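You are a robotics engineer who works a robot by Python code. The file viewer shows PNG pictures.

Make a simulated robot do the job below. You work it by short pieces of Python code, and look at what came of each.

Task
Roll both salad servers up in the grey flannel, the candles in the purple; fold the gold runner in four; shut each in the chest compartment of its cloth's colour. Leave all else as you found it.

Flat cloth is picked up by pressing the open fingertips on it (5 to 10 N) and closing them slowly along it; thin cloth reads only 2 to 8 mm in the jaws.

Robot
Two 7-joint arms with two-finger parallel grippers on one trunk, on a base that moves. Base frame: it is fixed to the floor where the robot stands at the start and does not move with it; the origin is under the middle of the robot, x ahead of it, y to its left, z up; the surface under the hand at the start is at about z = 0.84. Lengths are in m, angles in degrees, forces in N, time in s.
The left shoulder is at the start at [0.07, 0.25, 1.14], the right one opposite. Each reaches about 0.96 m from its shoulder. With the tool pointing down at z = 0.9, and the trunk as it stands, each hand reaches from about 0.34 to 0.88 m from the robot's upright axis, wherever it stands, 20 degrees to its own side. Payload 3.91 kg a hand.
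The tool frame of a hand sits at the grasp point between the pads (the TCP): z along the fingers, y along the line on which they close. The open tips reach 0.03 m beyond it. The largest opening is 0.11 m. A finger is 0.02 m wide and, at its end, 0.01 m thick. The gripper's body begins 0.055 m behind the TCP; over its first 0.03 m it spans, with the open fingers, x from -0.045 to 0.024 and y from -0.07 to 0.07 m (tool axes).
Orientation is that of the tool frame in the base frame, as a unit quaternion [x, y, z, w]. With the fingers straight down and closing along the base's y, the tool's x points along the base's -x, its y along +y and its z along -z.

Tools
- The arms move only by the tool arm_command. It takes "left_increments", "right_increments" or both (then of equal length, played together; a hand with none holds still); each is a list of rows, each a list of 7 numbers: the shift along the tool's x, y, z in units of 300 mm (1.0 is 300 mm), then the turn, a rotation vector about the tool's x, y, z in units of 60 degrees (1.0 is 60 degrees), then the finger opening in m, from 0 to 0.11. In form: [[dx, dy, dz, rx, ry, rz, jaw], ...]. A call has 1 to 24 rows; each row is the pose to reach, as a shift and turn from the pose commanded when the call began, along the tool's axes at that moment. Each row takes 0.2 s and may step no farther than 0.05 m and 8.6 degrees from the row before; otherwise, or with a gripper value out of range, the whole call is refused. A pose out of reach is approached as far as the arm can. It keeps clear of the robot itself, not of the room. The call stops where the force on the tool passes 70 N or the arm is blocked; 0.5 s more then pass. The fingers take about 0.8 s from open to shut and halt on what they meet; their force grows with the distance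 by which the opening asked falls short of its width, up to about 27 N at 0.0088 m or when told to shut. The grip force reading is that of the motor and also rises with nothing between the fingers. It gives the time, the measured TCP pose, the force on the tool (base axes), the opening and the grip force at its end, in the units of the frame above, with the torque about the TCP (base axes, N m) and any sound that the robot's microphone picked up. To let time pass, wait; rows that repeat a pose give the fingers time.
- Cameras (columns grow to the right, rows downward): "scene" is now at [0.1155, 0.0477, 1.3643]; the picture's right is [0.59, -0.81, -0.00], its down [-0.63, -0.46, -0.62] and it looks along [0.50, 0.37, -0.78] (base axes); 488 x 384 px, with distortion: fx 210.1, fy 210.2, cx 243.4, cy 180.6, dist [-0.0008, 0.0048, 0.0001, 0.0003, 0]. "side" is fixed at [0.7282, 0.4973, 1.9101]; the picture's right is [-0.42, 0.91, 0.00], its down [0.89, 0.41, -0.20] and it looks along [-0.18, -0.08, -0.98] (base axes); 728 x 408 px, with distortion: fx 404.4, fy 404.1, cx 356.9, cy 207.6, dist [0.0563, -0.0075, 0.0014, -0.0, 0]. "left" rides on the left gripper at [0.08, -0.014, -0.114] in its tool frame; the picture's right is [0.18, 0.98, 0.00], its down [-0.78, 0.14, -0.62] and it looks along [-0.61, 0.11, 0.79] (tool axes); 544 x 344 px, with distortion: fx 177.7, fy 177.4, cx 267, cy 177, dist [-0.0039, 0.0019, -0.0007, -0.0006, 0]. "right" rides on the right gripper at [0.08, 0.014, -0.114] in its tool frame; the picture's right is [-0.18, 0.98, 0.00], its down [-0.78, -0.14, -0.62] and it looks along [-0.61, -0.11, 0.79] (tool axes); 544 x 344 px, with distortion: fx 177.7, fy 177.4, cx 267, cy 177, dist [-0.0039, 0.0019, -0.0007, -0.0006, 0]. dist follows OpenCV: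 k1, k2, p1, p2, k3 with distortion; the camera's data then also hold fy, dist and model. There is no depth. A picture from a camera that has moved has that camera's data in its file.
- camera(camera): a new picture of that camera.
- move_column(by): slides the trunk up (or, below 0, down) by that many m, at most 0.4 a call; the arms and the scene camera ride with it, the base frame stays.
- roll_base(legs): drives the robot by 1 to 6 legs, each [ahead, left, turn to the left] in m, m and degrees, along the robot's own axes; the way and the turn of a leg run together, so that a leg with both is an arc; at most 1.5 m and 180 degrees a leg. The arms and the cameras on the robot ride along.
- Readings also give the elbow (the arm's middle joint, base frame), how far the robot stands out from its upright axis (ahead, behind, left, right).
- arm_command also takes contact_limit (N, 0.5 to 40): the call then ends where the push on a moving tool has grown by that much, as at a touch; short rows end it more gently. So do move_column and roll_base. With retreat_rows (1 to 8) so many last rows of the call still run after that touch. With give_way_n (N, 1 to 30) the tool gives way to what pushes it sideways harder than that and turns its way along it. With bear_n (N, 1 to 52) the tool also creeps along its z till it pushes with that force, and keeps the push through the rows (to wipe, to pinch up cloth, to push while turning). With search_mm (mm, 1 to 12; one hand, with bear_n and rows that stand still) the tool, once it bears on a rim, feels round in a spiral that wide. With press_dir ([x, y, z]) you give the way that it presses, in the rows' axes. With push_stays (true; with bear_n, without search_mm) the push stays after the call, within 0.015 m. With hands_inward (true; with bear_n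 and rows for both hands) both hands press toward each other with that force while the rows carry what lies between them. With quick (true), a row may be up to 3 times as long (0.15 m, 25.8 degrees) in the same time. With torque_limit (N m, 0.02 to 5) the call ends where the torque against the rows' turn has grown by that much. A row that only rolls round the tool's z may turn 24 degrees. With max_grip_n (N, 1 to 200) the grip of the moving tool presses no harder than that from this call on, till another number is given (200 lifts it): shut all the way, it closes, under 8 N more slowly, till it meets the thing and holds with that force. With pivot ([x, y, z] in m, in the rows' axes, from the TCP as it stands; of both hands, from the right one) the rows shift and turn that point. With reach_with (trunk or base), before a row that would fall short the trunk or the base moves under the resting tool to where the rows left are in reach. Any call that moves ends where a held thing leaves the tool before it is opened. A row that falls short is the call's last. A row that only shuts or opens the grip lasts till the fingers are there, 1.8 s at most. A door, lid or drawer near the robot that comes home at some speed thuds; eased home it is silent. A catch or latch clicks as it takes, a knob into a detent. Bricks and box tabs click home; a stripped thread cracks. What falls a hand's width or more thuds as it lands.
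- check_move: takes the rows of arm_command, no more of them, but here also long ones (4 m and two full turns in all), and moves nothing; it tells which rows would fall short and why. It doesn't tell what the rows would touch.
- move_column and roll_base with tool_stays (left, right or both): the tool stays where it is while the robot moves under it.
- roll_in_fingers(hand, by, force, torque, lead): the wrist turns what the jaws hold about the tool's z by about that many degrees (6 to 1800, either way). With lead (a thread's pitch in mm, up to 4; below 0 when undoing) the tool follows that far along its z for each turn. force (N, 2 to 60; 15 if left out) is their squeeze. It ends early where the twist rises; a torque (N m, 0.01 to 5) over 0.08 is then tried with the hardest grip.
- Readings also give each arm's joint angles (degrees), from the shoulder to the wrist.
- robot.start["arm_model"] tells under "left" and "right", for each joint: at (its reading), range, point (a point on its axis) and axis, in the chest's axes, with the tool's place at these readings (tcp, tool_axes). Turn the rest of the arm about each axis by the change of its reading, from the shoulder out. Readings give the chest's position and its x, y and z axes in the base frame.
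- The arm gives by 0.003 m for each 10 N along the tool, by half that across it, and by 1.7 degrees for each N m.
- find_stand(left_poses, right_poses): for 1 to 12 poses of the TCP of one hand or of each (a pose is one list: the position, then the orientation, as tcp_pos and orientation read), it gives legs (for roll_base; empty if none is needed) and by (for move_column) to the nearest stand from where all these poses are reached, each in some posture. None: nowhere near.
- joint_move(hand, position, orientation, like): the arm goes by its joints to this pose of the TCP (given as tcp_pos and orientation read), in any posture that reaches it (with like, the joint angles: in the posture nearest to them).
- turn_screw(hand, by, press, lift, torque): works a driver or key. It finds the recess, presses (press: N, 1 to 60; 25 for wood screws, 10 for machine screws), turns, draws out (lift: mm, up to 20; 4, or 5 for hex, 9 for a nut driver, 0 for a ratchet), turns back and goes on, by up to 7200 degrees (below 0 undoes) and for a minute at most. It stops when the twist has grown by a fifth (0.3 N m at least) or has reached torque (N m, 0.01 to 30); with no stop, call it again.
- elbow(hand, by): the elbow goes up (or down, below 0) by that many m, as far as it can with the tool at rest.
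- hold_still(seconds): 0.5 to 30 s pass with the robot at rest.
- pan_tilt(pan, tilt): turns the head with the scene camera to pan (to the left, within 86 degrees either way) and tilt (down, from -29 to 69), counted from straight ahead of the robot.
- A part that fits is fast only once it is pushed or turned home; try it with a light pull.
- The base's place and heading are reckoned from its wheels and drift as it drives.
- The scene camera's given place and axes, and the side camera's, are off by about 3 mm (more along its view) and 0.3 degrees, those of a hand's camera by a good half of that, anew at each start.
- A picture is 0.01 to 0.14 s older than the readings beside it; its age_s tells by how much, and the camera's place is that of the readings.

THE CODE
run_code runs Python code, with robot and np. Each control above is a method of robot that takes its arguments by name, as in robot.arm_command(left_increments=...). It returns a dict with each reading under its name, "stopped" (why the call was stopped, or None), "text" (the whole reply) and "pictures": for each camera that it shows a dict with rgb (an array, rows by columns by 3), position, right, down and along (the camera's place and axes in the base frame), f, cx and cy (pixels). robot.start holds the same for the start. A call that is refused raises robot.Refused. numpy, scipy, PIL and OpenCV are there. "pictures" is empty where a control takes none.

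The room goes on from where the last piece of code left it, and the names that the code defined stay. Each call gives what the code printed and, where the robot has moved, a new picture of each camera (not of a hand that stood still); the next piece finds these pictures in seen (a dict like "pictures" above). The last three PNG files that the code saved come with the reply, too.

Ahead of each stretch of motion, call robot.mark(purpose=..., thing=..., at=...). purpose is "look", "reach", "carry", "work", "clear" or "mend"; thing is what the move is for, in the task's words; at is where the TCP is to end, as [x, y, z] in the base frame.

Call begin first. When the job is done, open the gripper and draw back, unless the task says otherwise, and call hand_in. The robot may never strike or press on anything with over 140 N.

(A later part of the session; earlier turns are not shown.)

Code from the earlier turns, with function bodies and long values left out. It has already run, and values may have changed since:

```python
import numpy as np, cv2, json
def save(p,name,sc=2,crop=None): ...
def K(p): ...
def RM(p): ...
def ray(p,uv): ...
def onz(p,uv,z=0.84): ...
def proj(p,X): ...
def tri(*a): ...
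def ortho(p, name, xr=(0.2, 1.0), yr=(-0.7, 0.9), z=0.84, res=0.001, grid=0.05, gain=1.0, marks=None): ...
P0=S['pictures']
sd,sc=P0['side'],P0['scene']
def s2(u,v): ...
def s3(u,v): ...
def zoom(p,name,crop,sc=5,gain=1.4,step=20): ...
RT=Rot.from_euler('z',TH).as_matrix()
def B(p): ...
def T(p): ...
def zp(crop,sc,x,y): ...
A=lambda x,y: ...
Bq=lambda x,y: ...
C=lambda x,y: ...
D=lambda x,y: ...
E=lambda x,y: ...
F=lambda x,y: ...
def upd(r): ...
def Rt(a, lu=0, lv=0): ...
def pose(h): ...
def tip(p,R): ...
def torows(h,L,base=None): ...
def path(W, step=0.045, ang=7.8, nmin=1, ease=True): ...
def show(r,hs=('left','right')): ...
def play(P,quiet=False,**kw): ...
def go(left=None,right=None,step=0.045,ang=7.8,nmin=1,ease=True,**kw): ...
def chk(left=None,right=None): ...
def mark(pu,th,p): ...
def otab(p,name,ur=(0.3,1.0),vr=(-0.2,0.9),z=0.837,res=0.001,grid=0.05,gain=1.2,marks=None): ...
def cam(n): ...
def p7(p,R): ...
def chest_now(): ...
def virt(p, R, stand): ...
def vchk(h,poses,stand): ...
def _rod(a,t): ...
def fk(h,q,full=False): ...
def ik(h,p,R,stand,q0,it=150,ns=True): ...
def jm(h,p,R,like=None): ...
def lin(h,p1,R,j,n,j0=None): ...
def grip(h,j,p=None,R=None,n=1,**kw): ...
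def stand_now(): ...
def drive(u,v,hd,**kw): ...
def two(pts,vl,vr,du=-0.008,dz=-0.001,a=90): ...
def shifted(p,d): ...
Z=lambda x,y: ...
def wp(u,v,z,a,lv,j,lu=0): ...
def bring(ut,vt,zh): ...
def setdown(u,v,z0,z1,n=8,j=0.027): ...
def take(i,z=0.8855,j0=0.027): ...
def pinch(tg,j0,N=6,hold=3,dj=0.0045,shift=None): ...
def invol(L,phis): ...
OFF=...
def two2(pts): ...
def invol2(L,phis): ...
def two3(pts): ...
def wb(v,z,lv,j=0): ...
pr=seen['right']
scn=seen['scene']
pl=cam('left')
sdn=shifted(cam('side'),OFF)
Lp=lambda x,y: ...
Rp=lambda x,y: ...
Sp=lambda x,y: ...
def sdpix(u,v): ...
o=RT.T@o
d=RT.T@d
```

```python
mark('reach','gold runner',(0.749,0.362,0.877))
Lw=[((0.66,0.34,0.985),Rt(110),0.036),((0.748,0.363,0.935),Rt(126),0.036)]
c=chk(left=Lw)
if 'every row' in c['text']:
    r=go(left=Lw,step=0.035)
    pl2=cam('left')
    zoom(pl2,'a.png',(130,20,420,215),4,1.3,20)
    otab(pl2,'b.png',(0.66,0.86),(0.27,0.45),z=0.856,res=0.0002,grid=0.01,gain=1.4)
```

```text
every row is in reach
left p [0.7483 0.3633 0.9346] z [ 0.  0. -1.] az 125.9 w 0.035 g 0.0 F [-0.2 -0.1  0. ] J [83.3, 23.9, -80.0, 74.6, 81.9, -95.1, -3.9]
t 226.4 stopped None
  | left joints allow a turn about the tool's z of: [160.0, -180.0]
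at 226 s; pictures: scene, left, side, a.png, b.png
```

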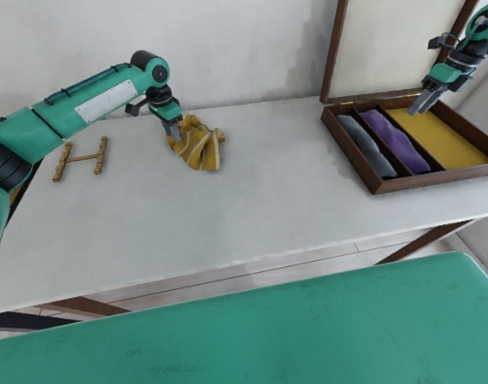

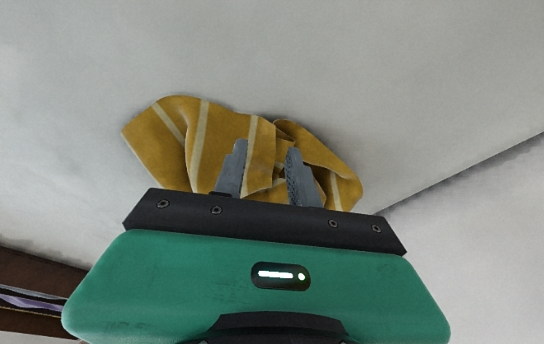

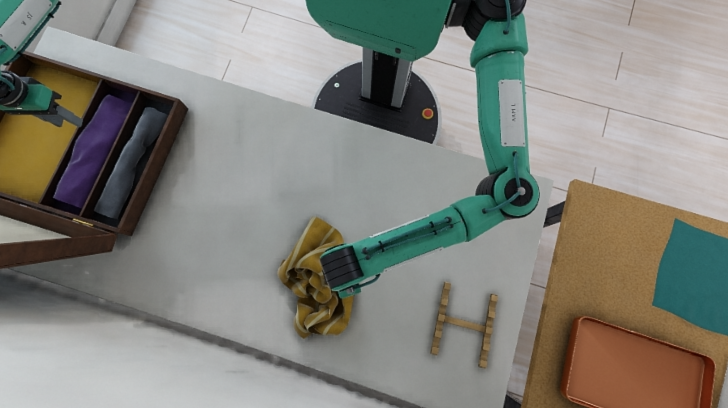

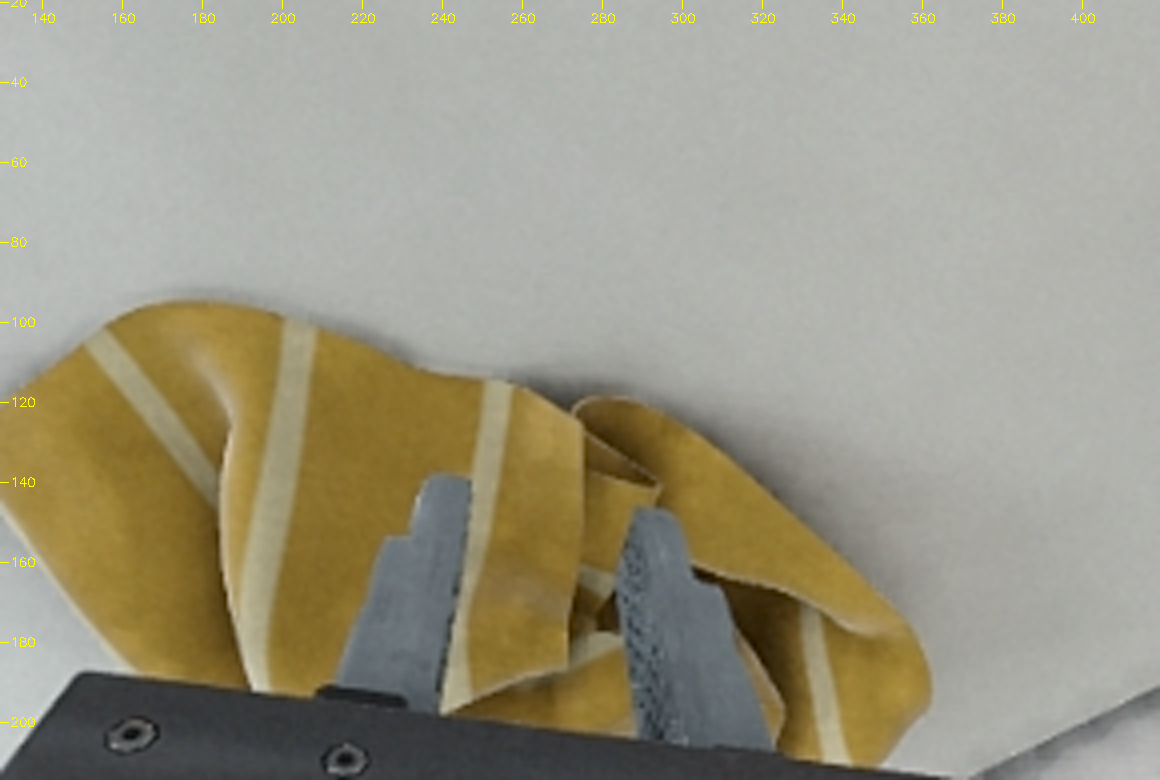

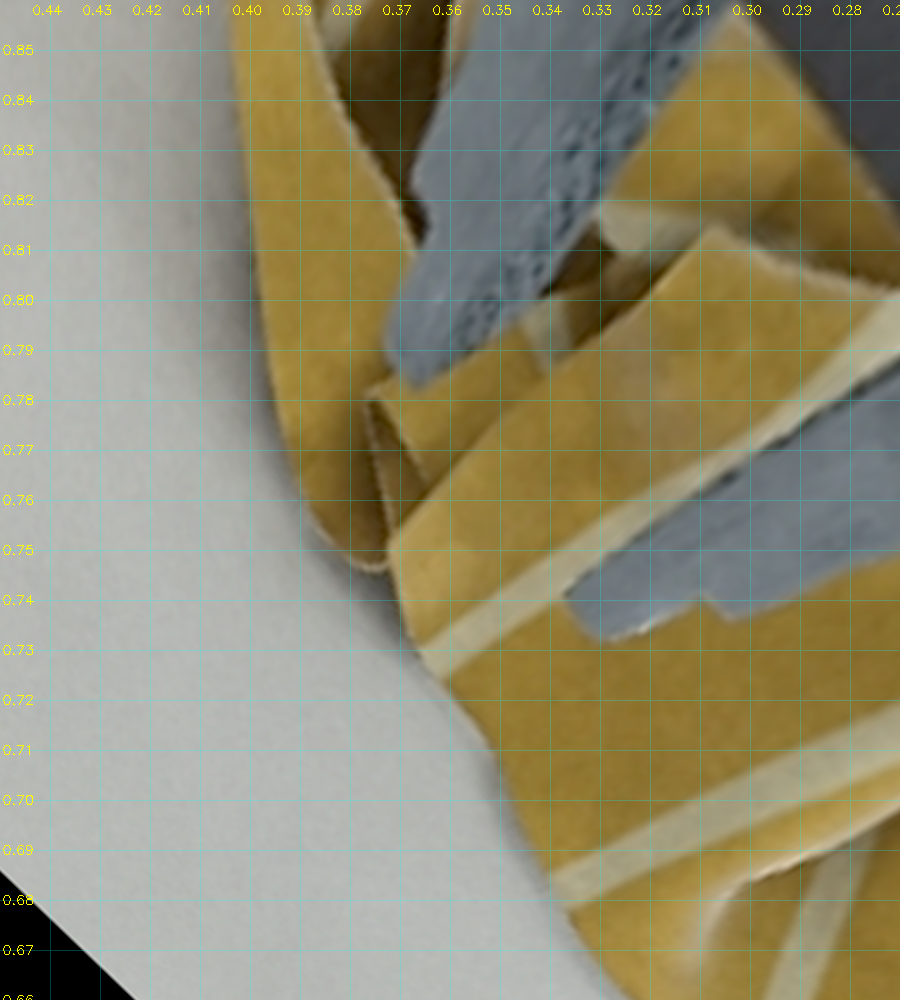

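```python
R=Rt(126);p=(0.7505,0.359,0.879)
r=go(left=[((0.751,0.3595,0.905),R,0.03),(p,R,0.03)],step=0.012,quiet=True)
r=play({'left':[(p,R,j) for j in (0.023,0.016,0.009,0.0,0.0)]},max_grip_n=200)
mark('work','gold runner',(0.62,0.42,1.3))
r=go(left=[((0.745,0.362,0.93),R,0),((0.725,0.37,0.99),R,0)],step=0.02)
zoom(cam('left'),'a.png',(130,20,420,215),4,1.3,20)
zoom(cam('scene'),'b.png',(120,60,280,200),7,1.5,10)
```

```text
left p [0.7505 0.3596 0.8821] z [ 0. -0. -1.] az 126.0 w 0.0065 g 19.8 F [0.1 0.1 5.8] J [80.2, 23.2, -82.5, 73.1, 80.0, -90.3, -4.4]
t 230.3 stopped None
  | left joints allow a turn about the tool's z of: [160.0, -180.0]
left p [0.7252 0.3698 0.987 ] z [-0.  0. -1.] az 126.0 w 0.0057 g 17.9 F [ 0.2 -0.2 -0.2] J [87.6, 26.5, -79.4, 80.0, 86.3, -99.1, -0.7]
t 232.4 stopped None
  | left joints allow a turn about the tool's z of: [170.0, -170.0]
at 233 s; pictures: scene, left, side, a.png, b.png
```

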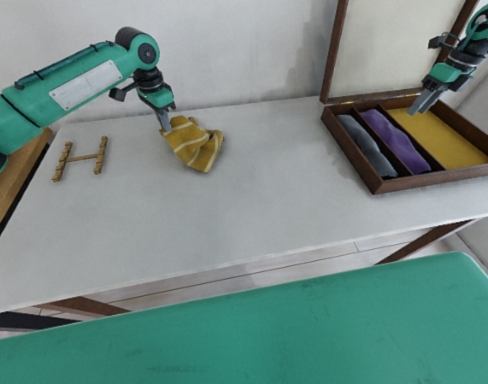

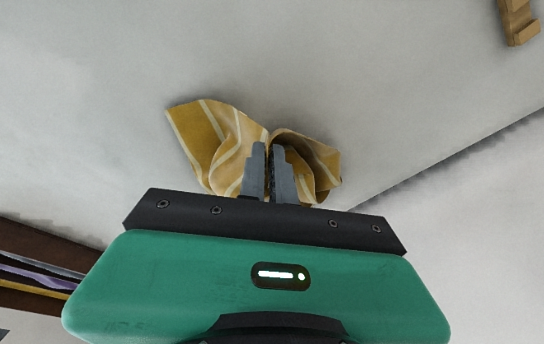

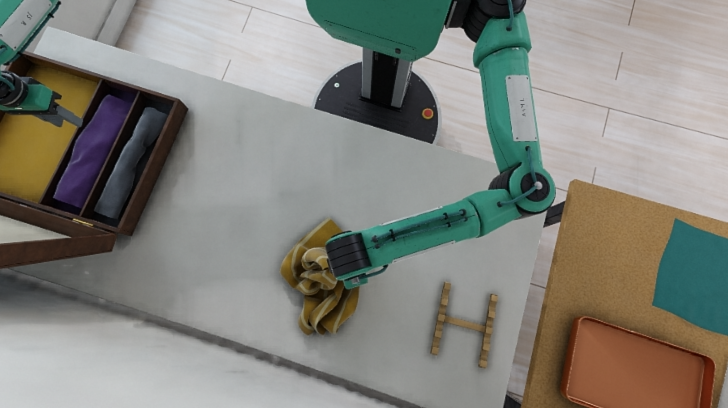

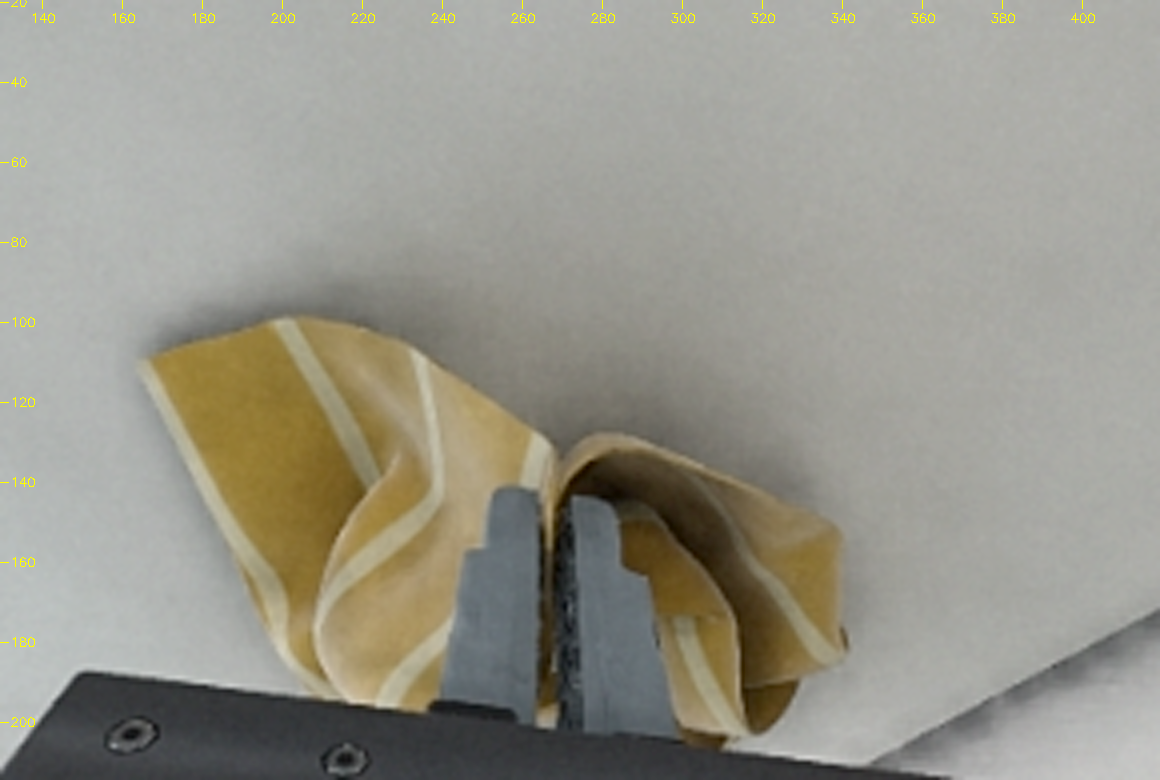

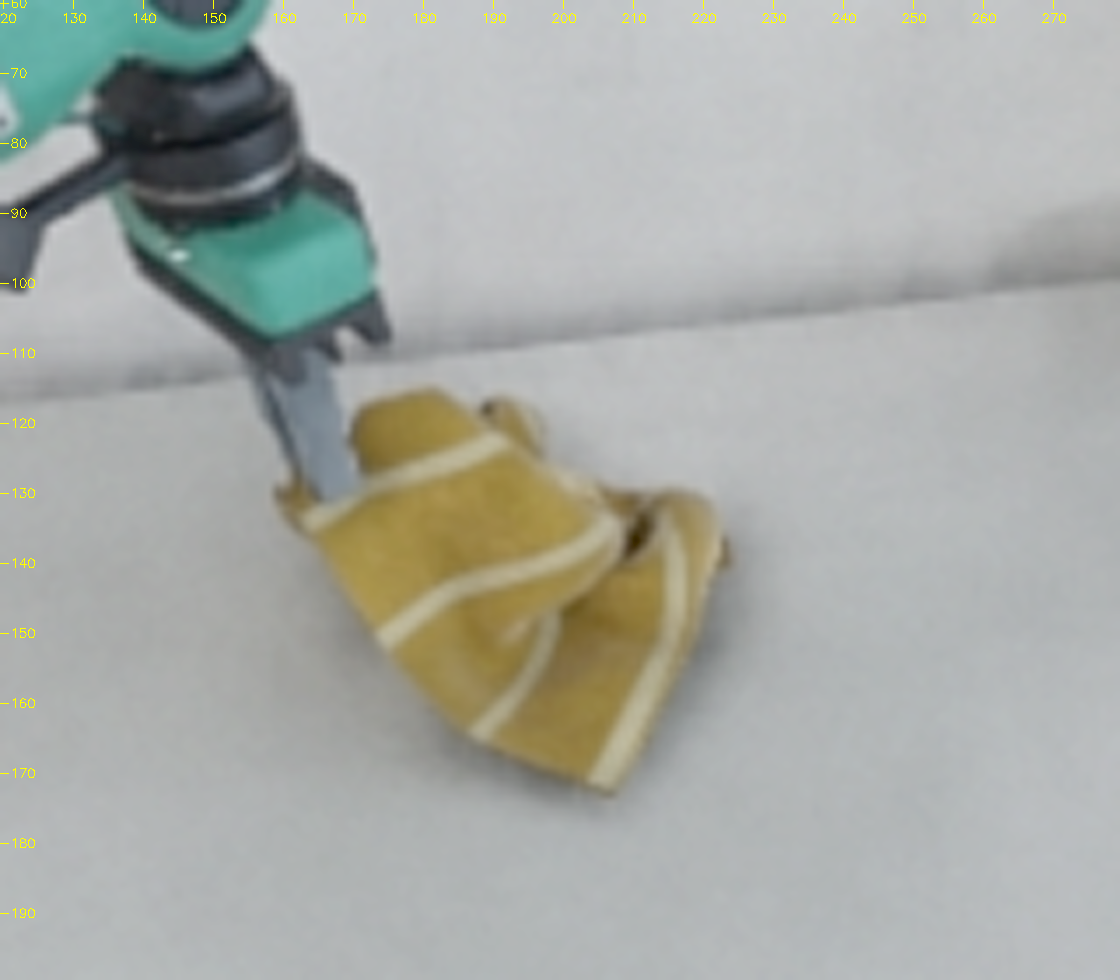

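```python
Lw=[((0.68,0.38,1.12),Rt(120,-8),0),((0.62,0.38,1.24),Rt(110,-22),0),((0.60,0.38,1.33),Rt(100,-35),0)]
Rw=[((0.60,-0.28,1.04),Rt(20,0,-10),0.04),((0.58,-0.20,1.05),Rt(22,0,-10),0.04),((0.56,-0.12,1.05),Rt(25,0,-10),0.04)]
c=chk(left=Lw,right=Rw)
if 'every row' in c['text']:
    r=go(left=Lw,right=Rw,step=0.035)
    zoom(cam('scene'),'b.png',(80,0,300,230),5,1.5,10)
```

```text
every row is in reach
left p [0.5997 0.3811 1.3295] z [ 0.57 -0.   -0.82] az 98.3 w 0.0053 g 16.7 F [-0.1  0.1 -0.6] J [122.6, 34.7, -75.2, 101.2, 90.5, -103.6, -13.3]
right p [ 0.5604 -0.1199  1.0499] z [ 0.    0.17 -0.99] az 25.0 w 0.041 g 0.0 F [-0.3  0.6  0.3] J [96.7, 69.4, -82.0, 110.1, -75.6, 95.9, 17.3]
t 236.3 stopped None
  | left joints allow a turn about the tool's z of: [150.0, -180.0]
  | right joints allow a turn about the tool's z of: [150.0, -190.0]
at 237 s; pictures: scene, right, left, side, b.png
```

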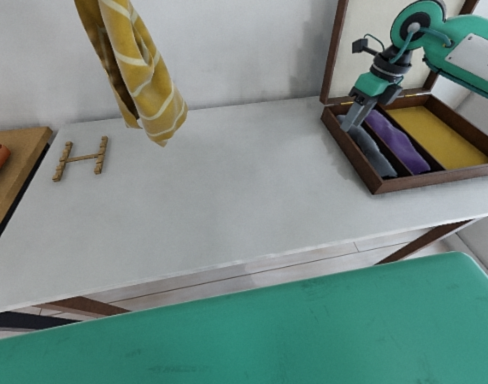

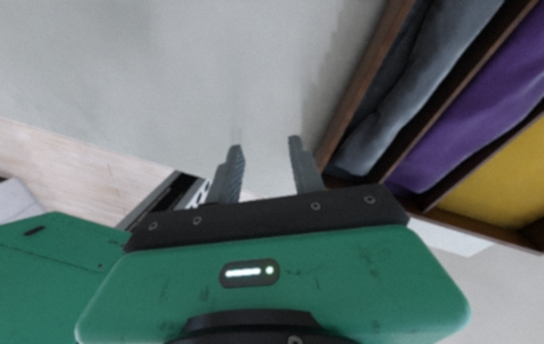

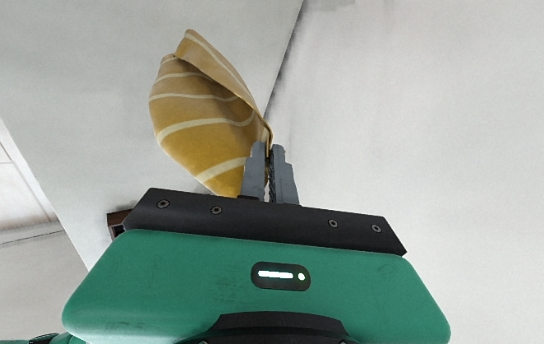

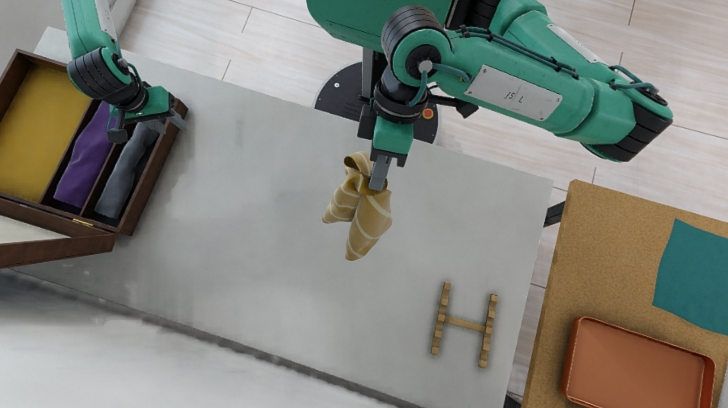

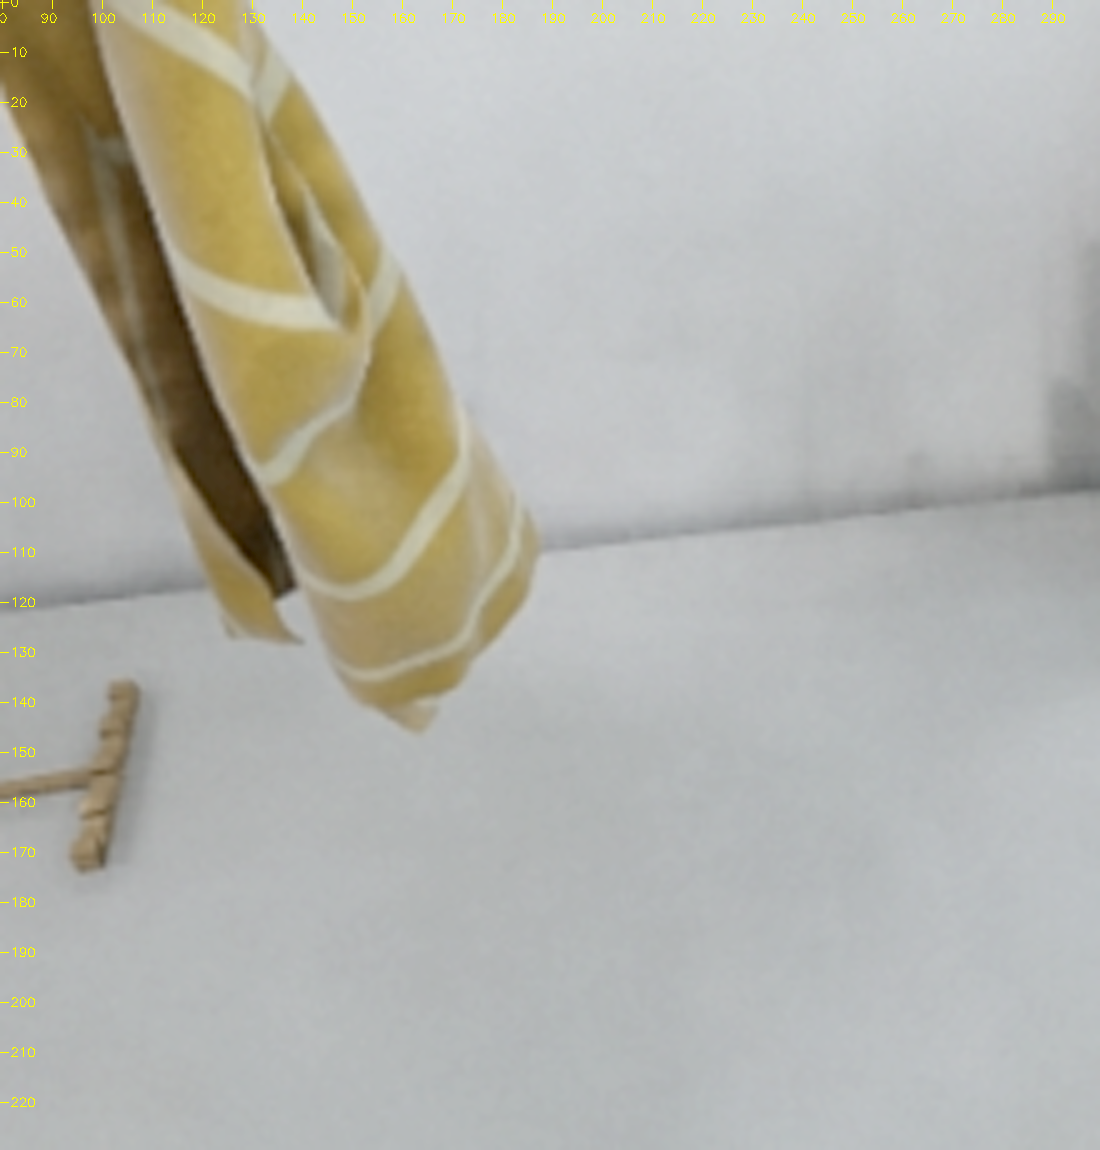

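```python
sc_prev=seen['scene']
mark('look','gold runner',pose('left')[0])
r=upd(robot.pan_tilt(pan=5,tilt=36))
scn=cam('scene');sdn=shifted(cam('side'),OFF);pl=cam('left')
zoom(scn,'a.png',(120,10,300,230),5,1.5,10)
zoom(pl,'b.png',(120,10,320,210),5,1.3,10)
zoom(sdn,'c.png',(305,140,410,275),8,1.5,10)
```

```text
at 238 s; pictures: scene, side, a.png, b.png, c.png
```

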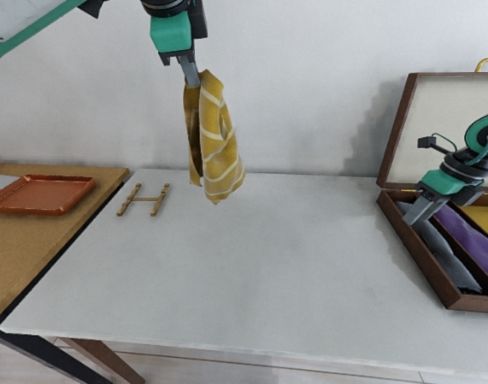

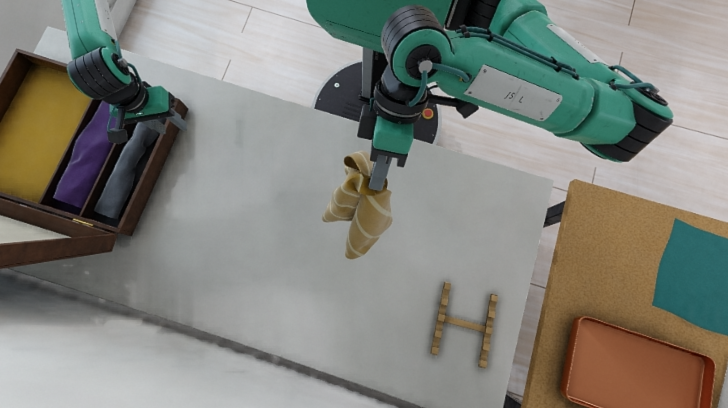

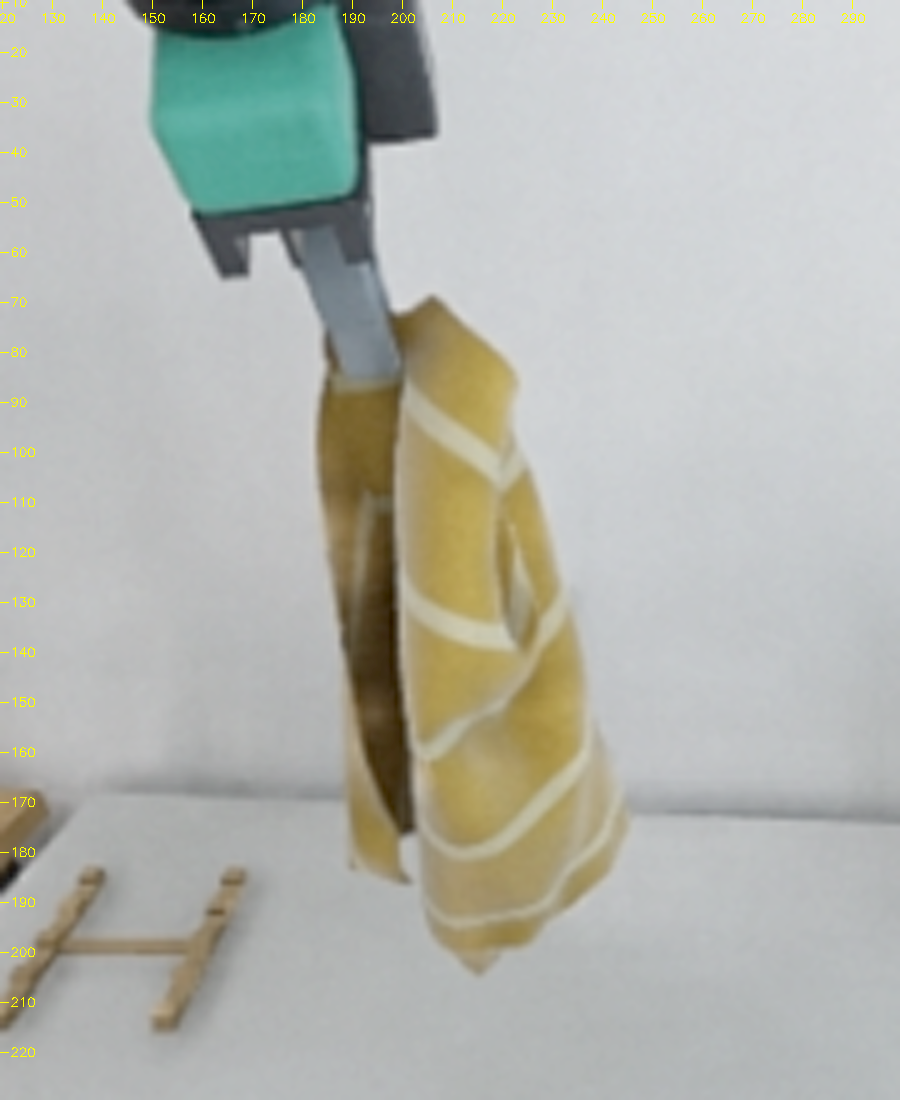

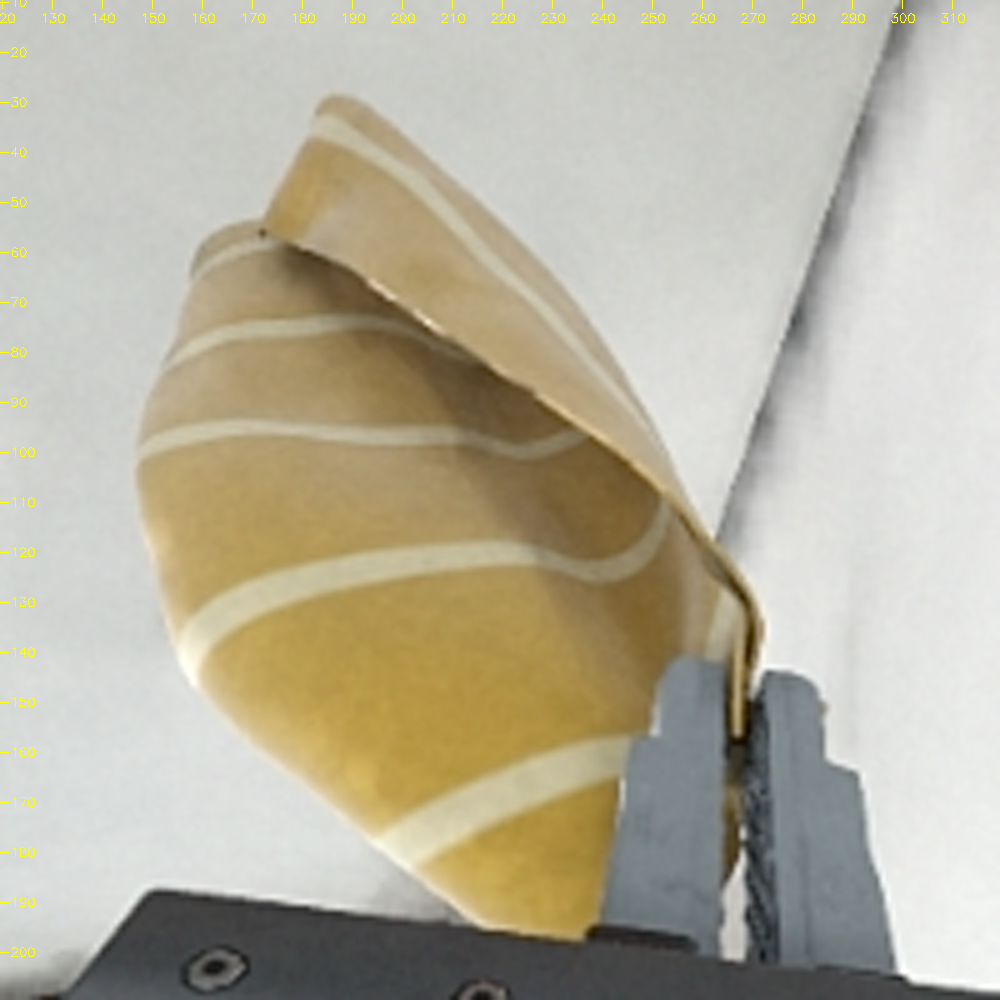

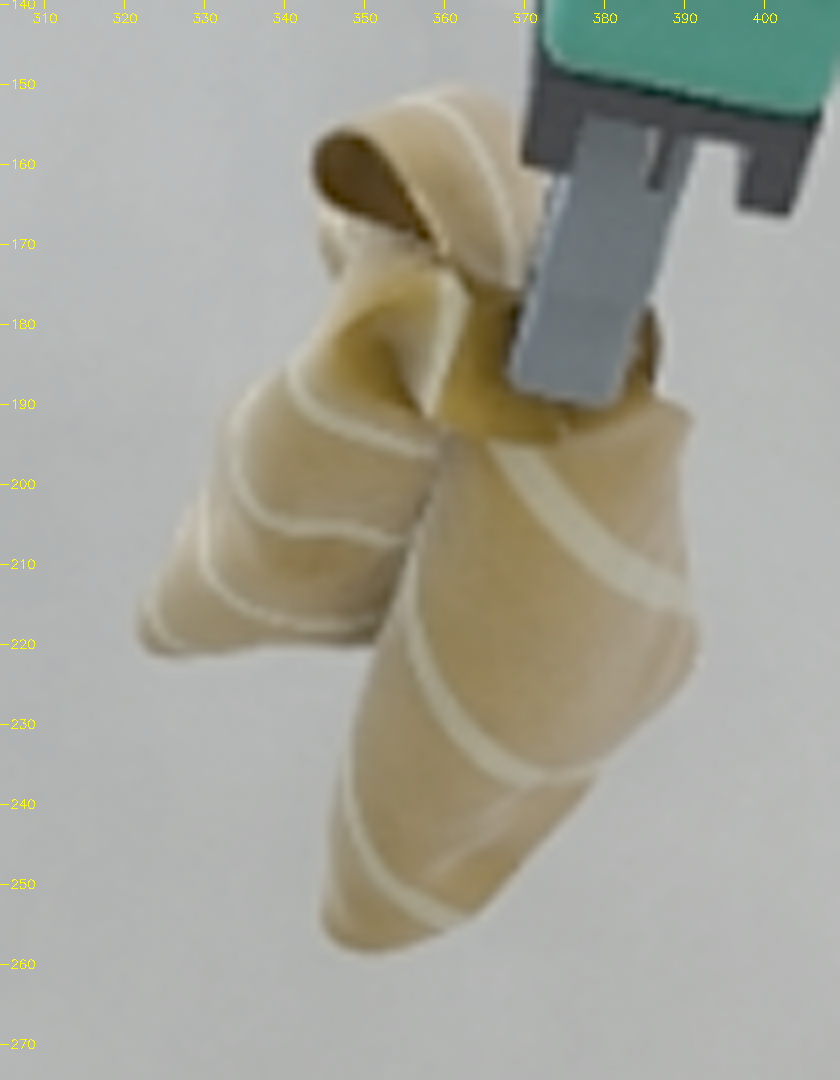

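```python
def tt(n,*a):
    X,e=tri(*a);print(n,T(X),e,'side px',proj(sdn,X).round(0),'left px',proj(pl,X).round(0),'scene px',proj(scn,X).round(0));return T(X)
tt('C3',(pl,(172,56.5)),(scn,(201.5,186)))
tt('stripe end left',(pl,(182,34)),(scn,(190,182.5)))
tt('low tip',(scn,(215.5,204)),(pl,(160,60)))
tt('low tip b',(scn,(215.5,204)),(pl,(170,55)))
tt('right lobe',(scn,(245,174)),(sdn,(322,218)))
tt('top loop',(scn,(206,69)),(sdn,(356,172)))
tt('top loop2',(scn,(223,86)),(sdn,(344,158)))
for z in (0.92,0.95,0.98,1.01): print(z,T(onz(scn,(215.5,204),z)),proj(sdn,onz(scn,(215.5,204),z)).round(0),proj(pl,onz(scn,(215.5,204),z)).round(0),'|',T(onz(sdn,(350,258),z)),proj(scn,onz(sdn,(350,258),z)).round(0))
```

```text
C3 [0.5924 0.3864 1.0632] [0.0012, 0.0012] side px [[379. 202.]] left px [[172.  56.]] scene px [[202. 186.]]
stripe end left [0.6046 0.4189 1.063 ] [0.0012, 0.0012] side px [[392. 212.]] left px [[182.  33.]] scene px [[190. 182.]]
low tip [0.5902 0.3596 1.0039] [0.0033, 0.0033] side px [[367. 203.]] left px [[161.  62.]] scene px [[214. 205.]]
low tip b [0.6112 0.3664 0.9834] [0.0045, 0.0045] side px [[367. 214.]] left px [[171.  58.]] scene px [[214. 205.]]
right lobe [0.6627 0.2824 1.0565] [0.0021, 0.0021] side px [[323. 218.]] left px [[205. 120.]] scene px [[246. 174.]]
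top loop [0.6151 0.348  1.3188] [0.0055, 0.0055] side px [[360. 172.]] left px [[262. 186.]] scene px [[209.  69.]]
top loop2 [0.593  0.3174 1.2949] [0.0026, 0.0026] side px [[346. 158.]] left px [[225. 194.]] scene px [[224.  86.]]
0.92 [0.6823 0.381  0.92  ] [[363. 248.]] [[199.  51.]] | [0.7162 0.3589 0.92  ] [[224. 197.]]
0.95 [0.6503 0.3725 0.95  ] [[364. 233.]] [[188.  55.]] | [0.7183 0.3601 0.95  ] [[223. 190.]]
0.98 [0.6183 0.364  0.98  ] [[365. 217.]] [[175.  60.]] | [0.7204 0.3613 0.98  ] [[222. 182.]]
1.01 [0.5863 0.3555 1.01  ] [[366. 200.]] [[159.  65.]] | [0.7224 0.3625 1.01  ] [[221. 174.]]
at 238 s; pictures: none, as the robot has not moved
```

```python
def Rz(zdir,xhint):
    z=np.array(zdir,float);z/=np.linalg.norm(z);x=np.array(xhint,float);x-=z*(x@z);x/=np.linalg.norm(x);return np.stack([x,np.cross(z,x),z],1)
Rh=Rz((0.17,0.985,0.0),(0,0,1))
Rw=[((0.56,0.03,1.03),Rt(65,0,-45),0.05),((0.565,0.20,0.985),Rh,0.06)]
c=chk(right=Rw+[((0.59,0.34,1.0),Rh,0.05)])
if 'every row' in c['text']:
    mark('reach','gold runner',(0.588,0.34,1.01))
    r=go(right=Rw,step=0.035,ang=7)
    pr=cam('right');scn=cam('scene')
    zoom(pr,'a.png',(130,0,430,215),4,1.4,20)
    zoom(scn,'b.png',(170,130,300,240),8,1.5,10)
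```

```text
every row is in reach
right p [0.566  0.2003 0.9845] z [ 0.18  0.98 -0.  ] az -8.5 w 0.0578 g 0.0 F [ 0.9 -0.1  0.8] J [45.0, 47.5, -58.7, 116.7, -48.2, 22.8, -68.1]
t 242.2 stopped None
  | right joints allow a turn about the tool's z of: [340.0, -120.0]
at 242 s; pictures: scene, right, side, a.png, b.png
```

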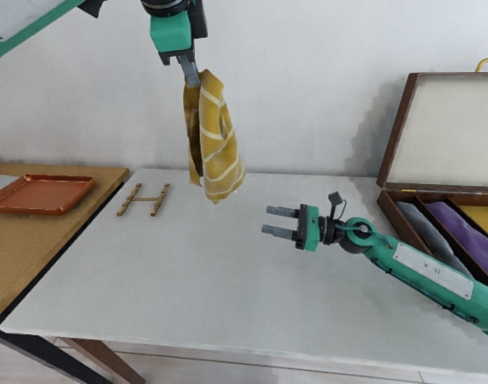

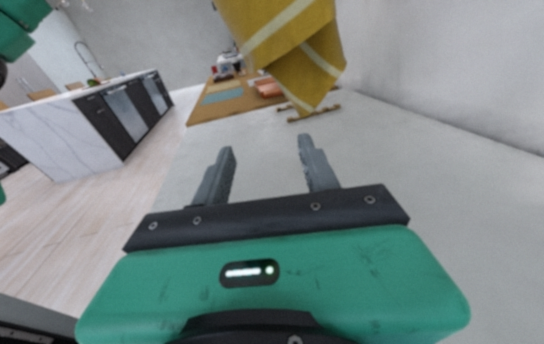

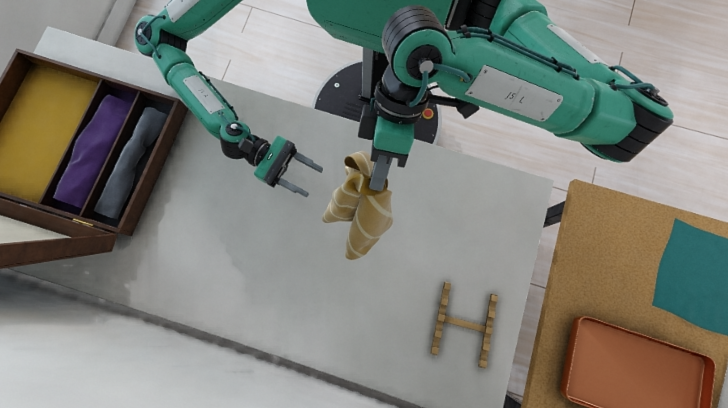

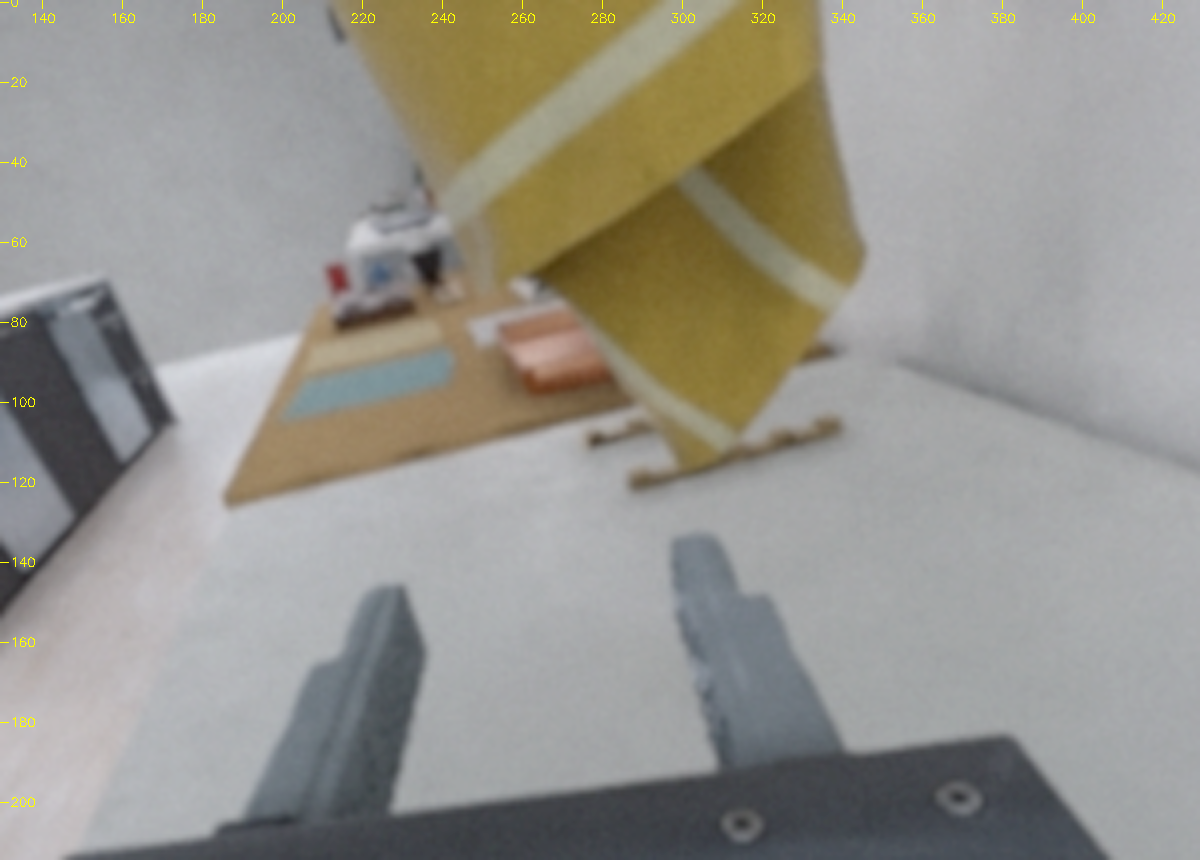

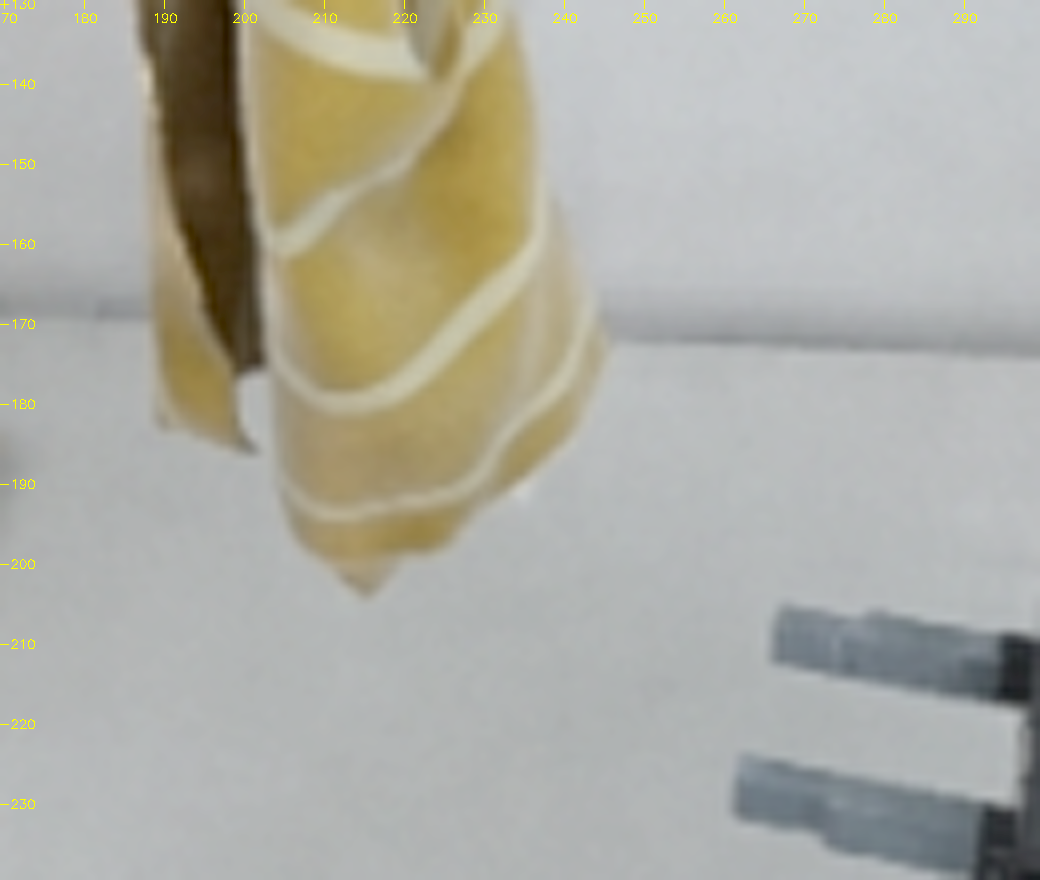

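```python
sdn=shifted(cam('side'),OFF);pl=cam('left')
c4=tt('low corner',(pr,(300,117.5)),(scn,(215.5,204)))
tt('stripe6 end',(pr,(312,110)),(scn,(217.5,200.5)))
tt('far lobe',(pr,(345.5,64)),(sdn,(350,258)))
tt('stripe5 end',(pr,(339,76)),(sdn,(362,254)))
tt('front bottom',(pr,(256,70)),(scn,(210,199)))
tt('right lobe end',(pr,(334,18)),(scn,(245.5,173)))
for uv in [(311,110),(339,76),(278,82),(268,70)]:
    o,d=ray(pr,uv);o=RT.T@o;d=RT.T@d
    print(uv,[(o+d*(v-o[1])/d[1]).round(3) for v in (0.34,0.37,0.40)])
```

```text
low corner [0.6473 0.3723 0.9518] [0.0005, 0.0005] side px [[364. 231.]] left px [[187.  56.]] scene px [[216. 204.]]
stripe6 end [0.6642 0.3687 0.9572] [0.0041, 0.0041] side px [[361. 237.]] left px [[195.  61.]] scene px [[218. 199.]]
far lobe [0.7202 0.3641 1.0155] [0.0029, 0.0029] side px [[351. 257.]] left px [[230.  79.]] scene px [[221. 173.]]
stripe5 end [0.7103 0.382  0.9994] [0.0064, 0.0064] side px [[360. 256.]] left px [[224.  66.]] scene px [[215. 179.]]
front bottom [0.5863 0.3683 1.0309] [0.0037, 0.0037] side px [[371. 200.]] left px [[162.  61.]] scene px [[210. 198.]]
right lobe end [0.6554 0.2827 1.0663] [0.002, 0.002] side px [[324. 214.]] left px [[203. 122.]] scene px [[246. 172.]]
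(311, 110) [array([0.654, 0.34 , 0.971]), array([0.666, 0.37 , 0.96 ]), array([0.677, 0.4  , 0.949])]
(339, 76) [array([0.695, 0.34 , 1.008]), array([0.711, 0.37 , 1.001]), array([0.727, 0.4  , 0.994])]
(278, 82) [array([0.611, 0.34 , 1.018]), array([0.617, 0.37 , 1.012]), array([0.623, 0.4  , 1.007])]
(268, 70) [array([0.601, 0.34 , 1.034]), array([0.605, 0.37 , 1.03 ]), array([0.61 , 0.4  , 1.027])]
at 242 s; pictures: none, as the robot has not moved
```

```python
hd=np.radians(22);zd=np.array([np.cos(hd),np.sin(hd),0]);Rg=Rz(zd,(0,0,1))
tipT=c4+0.017*zd+[0,0,0.013]
pg=tipT-0.03*zd
Rm=Rz((0.62,0.78,0),(0,0,1))
Rw=[((0.555,0.275,0.975),Rm,0.055),(pg-0.055*zd,Rg,0.05)]
c=chk(right=Rw+[(pg,Rg,0.05)])
if 'every row' in c['text']:
    mark('reach','gold runner',pg)
    r=go(right=Rw,step=0.025,ang=7)
    pr=cam('right');scn=cam('scene')
    zoom(pr,'a.png',(130,0,430,215),4,1.4,20)
    print(proj(pr,B(c4)),proj(scn,B(c4)))
```

```text
every row is in reach
right p [0.585  0.3461 0.9653] z [ 0.93  0.37 -0.  ] az 111.5 w 0.0521 g 0.0 F [-0.2  1.  -0.6] J [69.7, 14.2, -99.3, 117.2, -24.6, -83.0, -87.1]
t 245.3 stopped None
  | right joints allow a turn about the tool's z of: [210.0, -150.0]
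[[268.66516263 143.8088321 ]] [[215.76323647 204.17589086]]
at 245 s; pictures: scene, right, side, a.png
```

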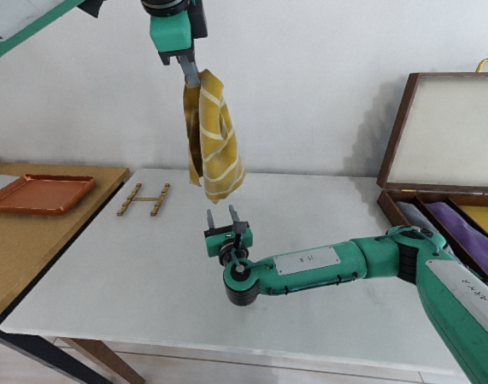

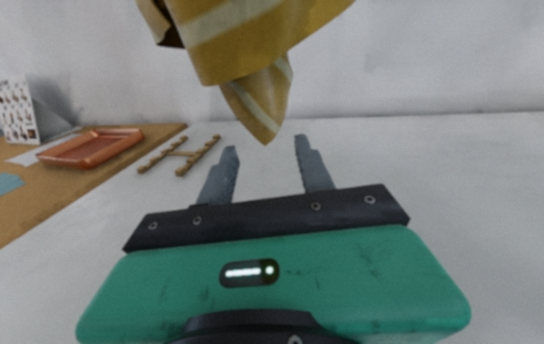

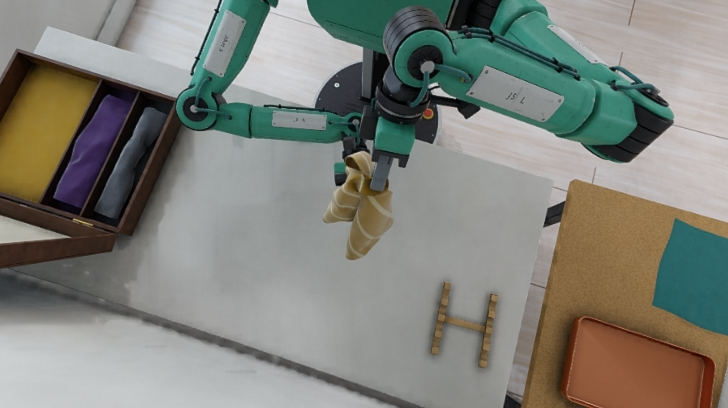

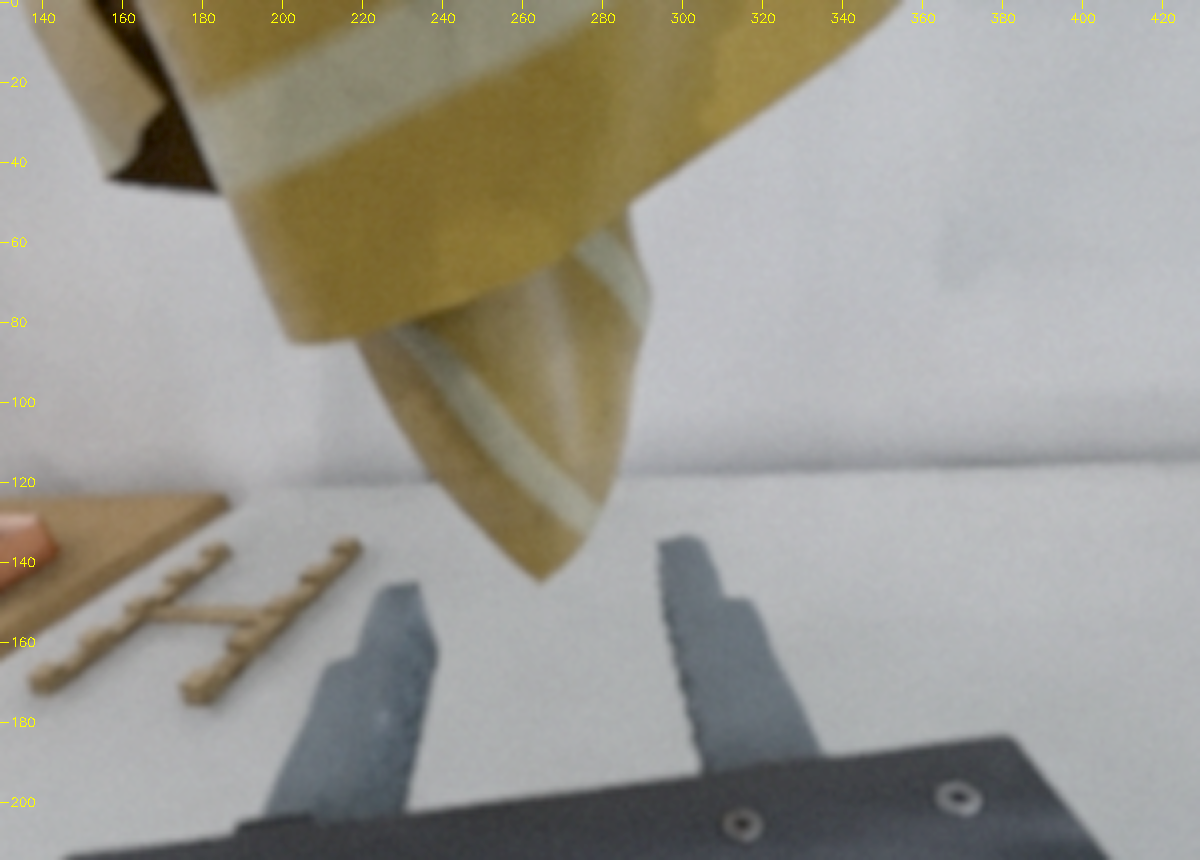

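```python
import inspect
print(pose('left'), pose('right'))
print(pg, zd, Rg)
S=cam('scene'); D=cam('side'); Rr=cam('right'); L=cam('left')
from PIL import Image
Image.fromarray(S['rgb']).resize((976,768),Image.LANCZOS).save('s.png')
Image.fromarray(D['rgb']).resize((1456,816),Image.LANCZOS).save('d.png')
Image.fromarray(Rr['rgb']).resize((1088,688),Image.LANCZOS).save('r.png')
```

```text
(array([0.59964275, 0.38297658, 1.3296    ]), array([[-0.14494567,  0.80638828,  0.57334867],
       [ 0.98405002,  0.17788635, -0.00141568],
       [-0.10313249,  0.56399857, -0.81931026]])) (array([0.58503751, 0.3460815 , 0.9653    ]), array([[-2.14056782e-03,  3.74540078e-01,  9.27208255e-01],
       [ 5.42459993e-03, -9.27192388e-01,  3.74546192e-01],
       [ 9.99982996e-01,  5.83147536e-03, -4.70118940e-05]]))
[0.63524661 0.36743011 0.9648    ] [0.92718385 0.37460659 0.        ] [[ 0.          0.37460659  0.92718385]
 [ 0.         -0.92718385  0.37460659]
 [ 1.          0.          0.        ]]
at 245 s; pictures: s.png, d.png, r.png
```

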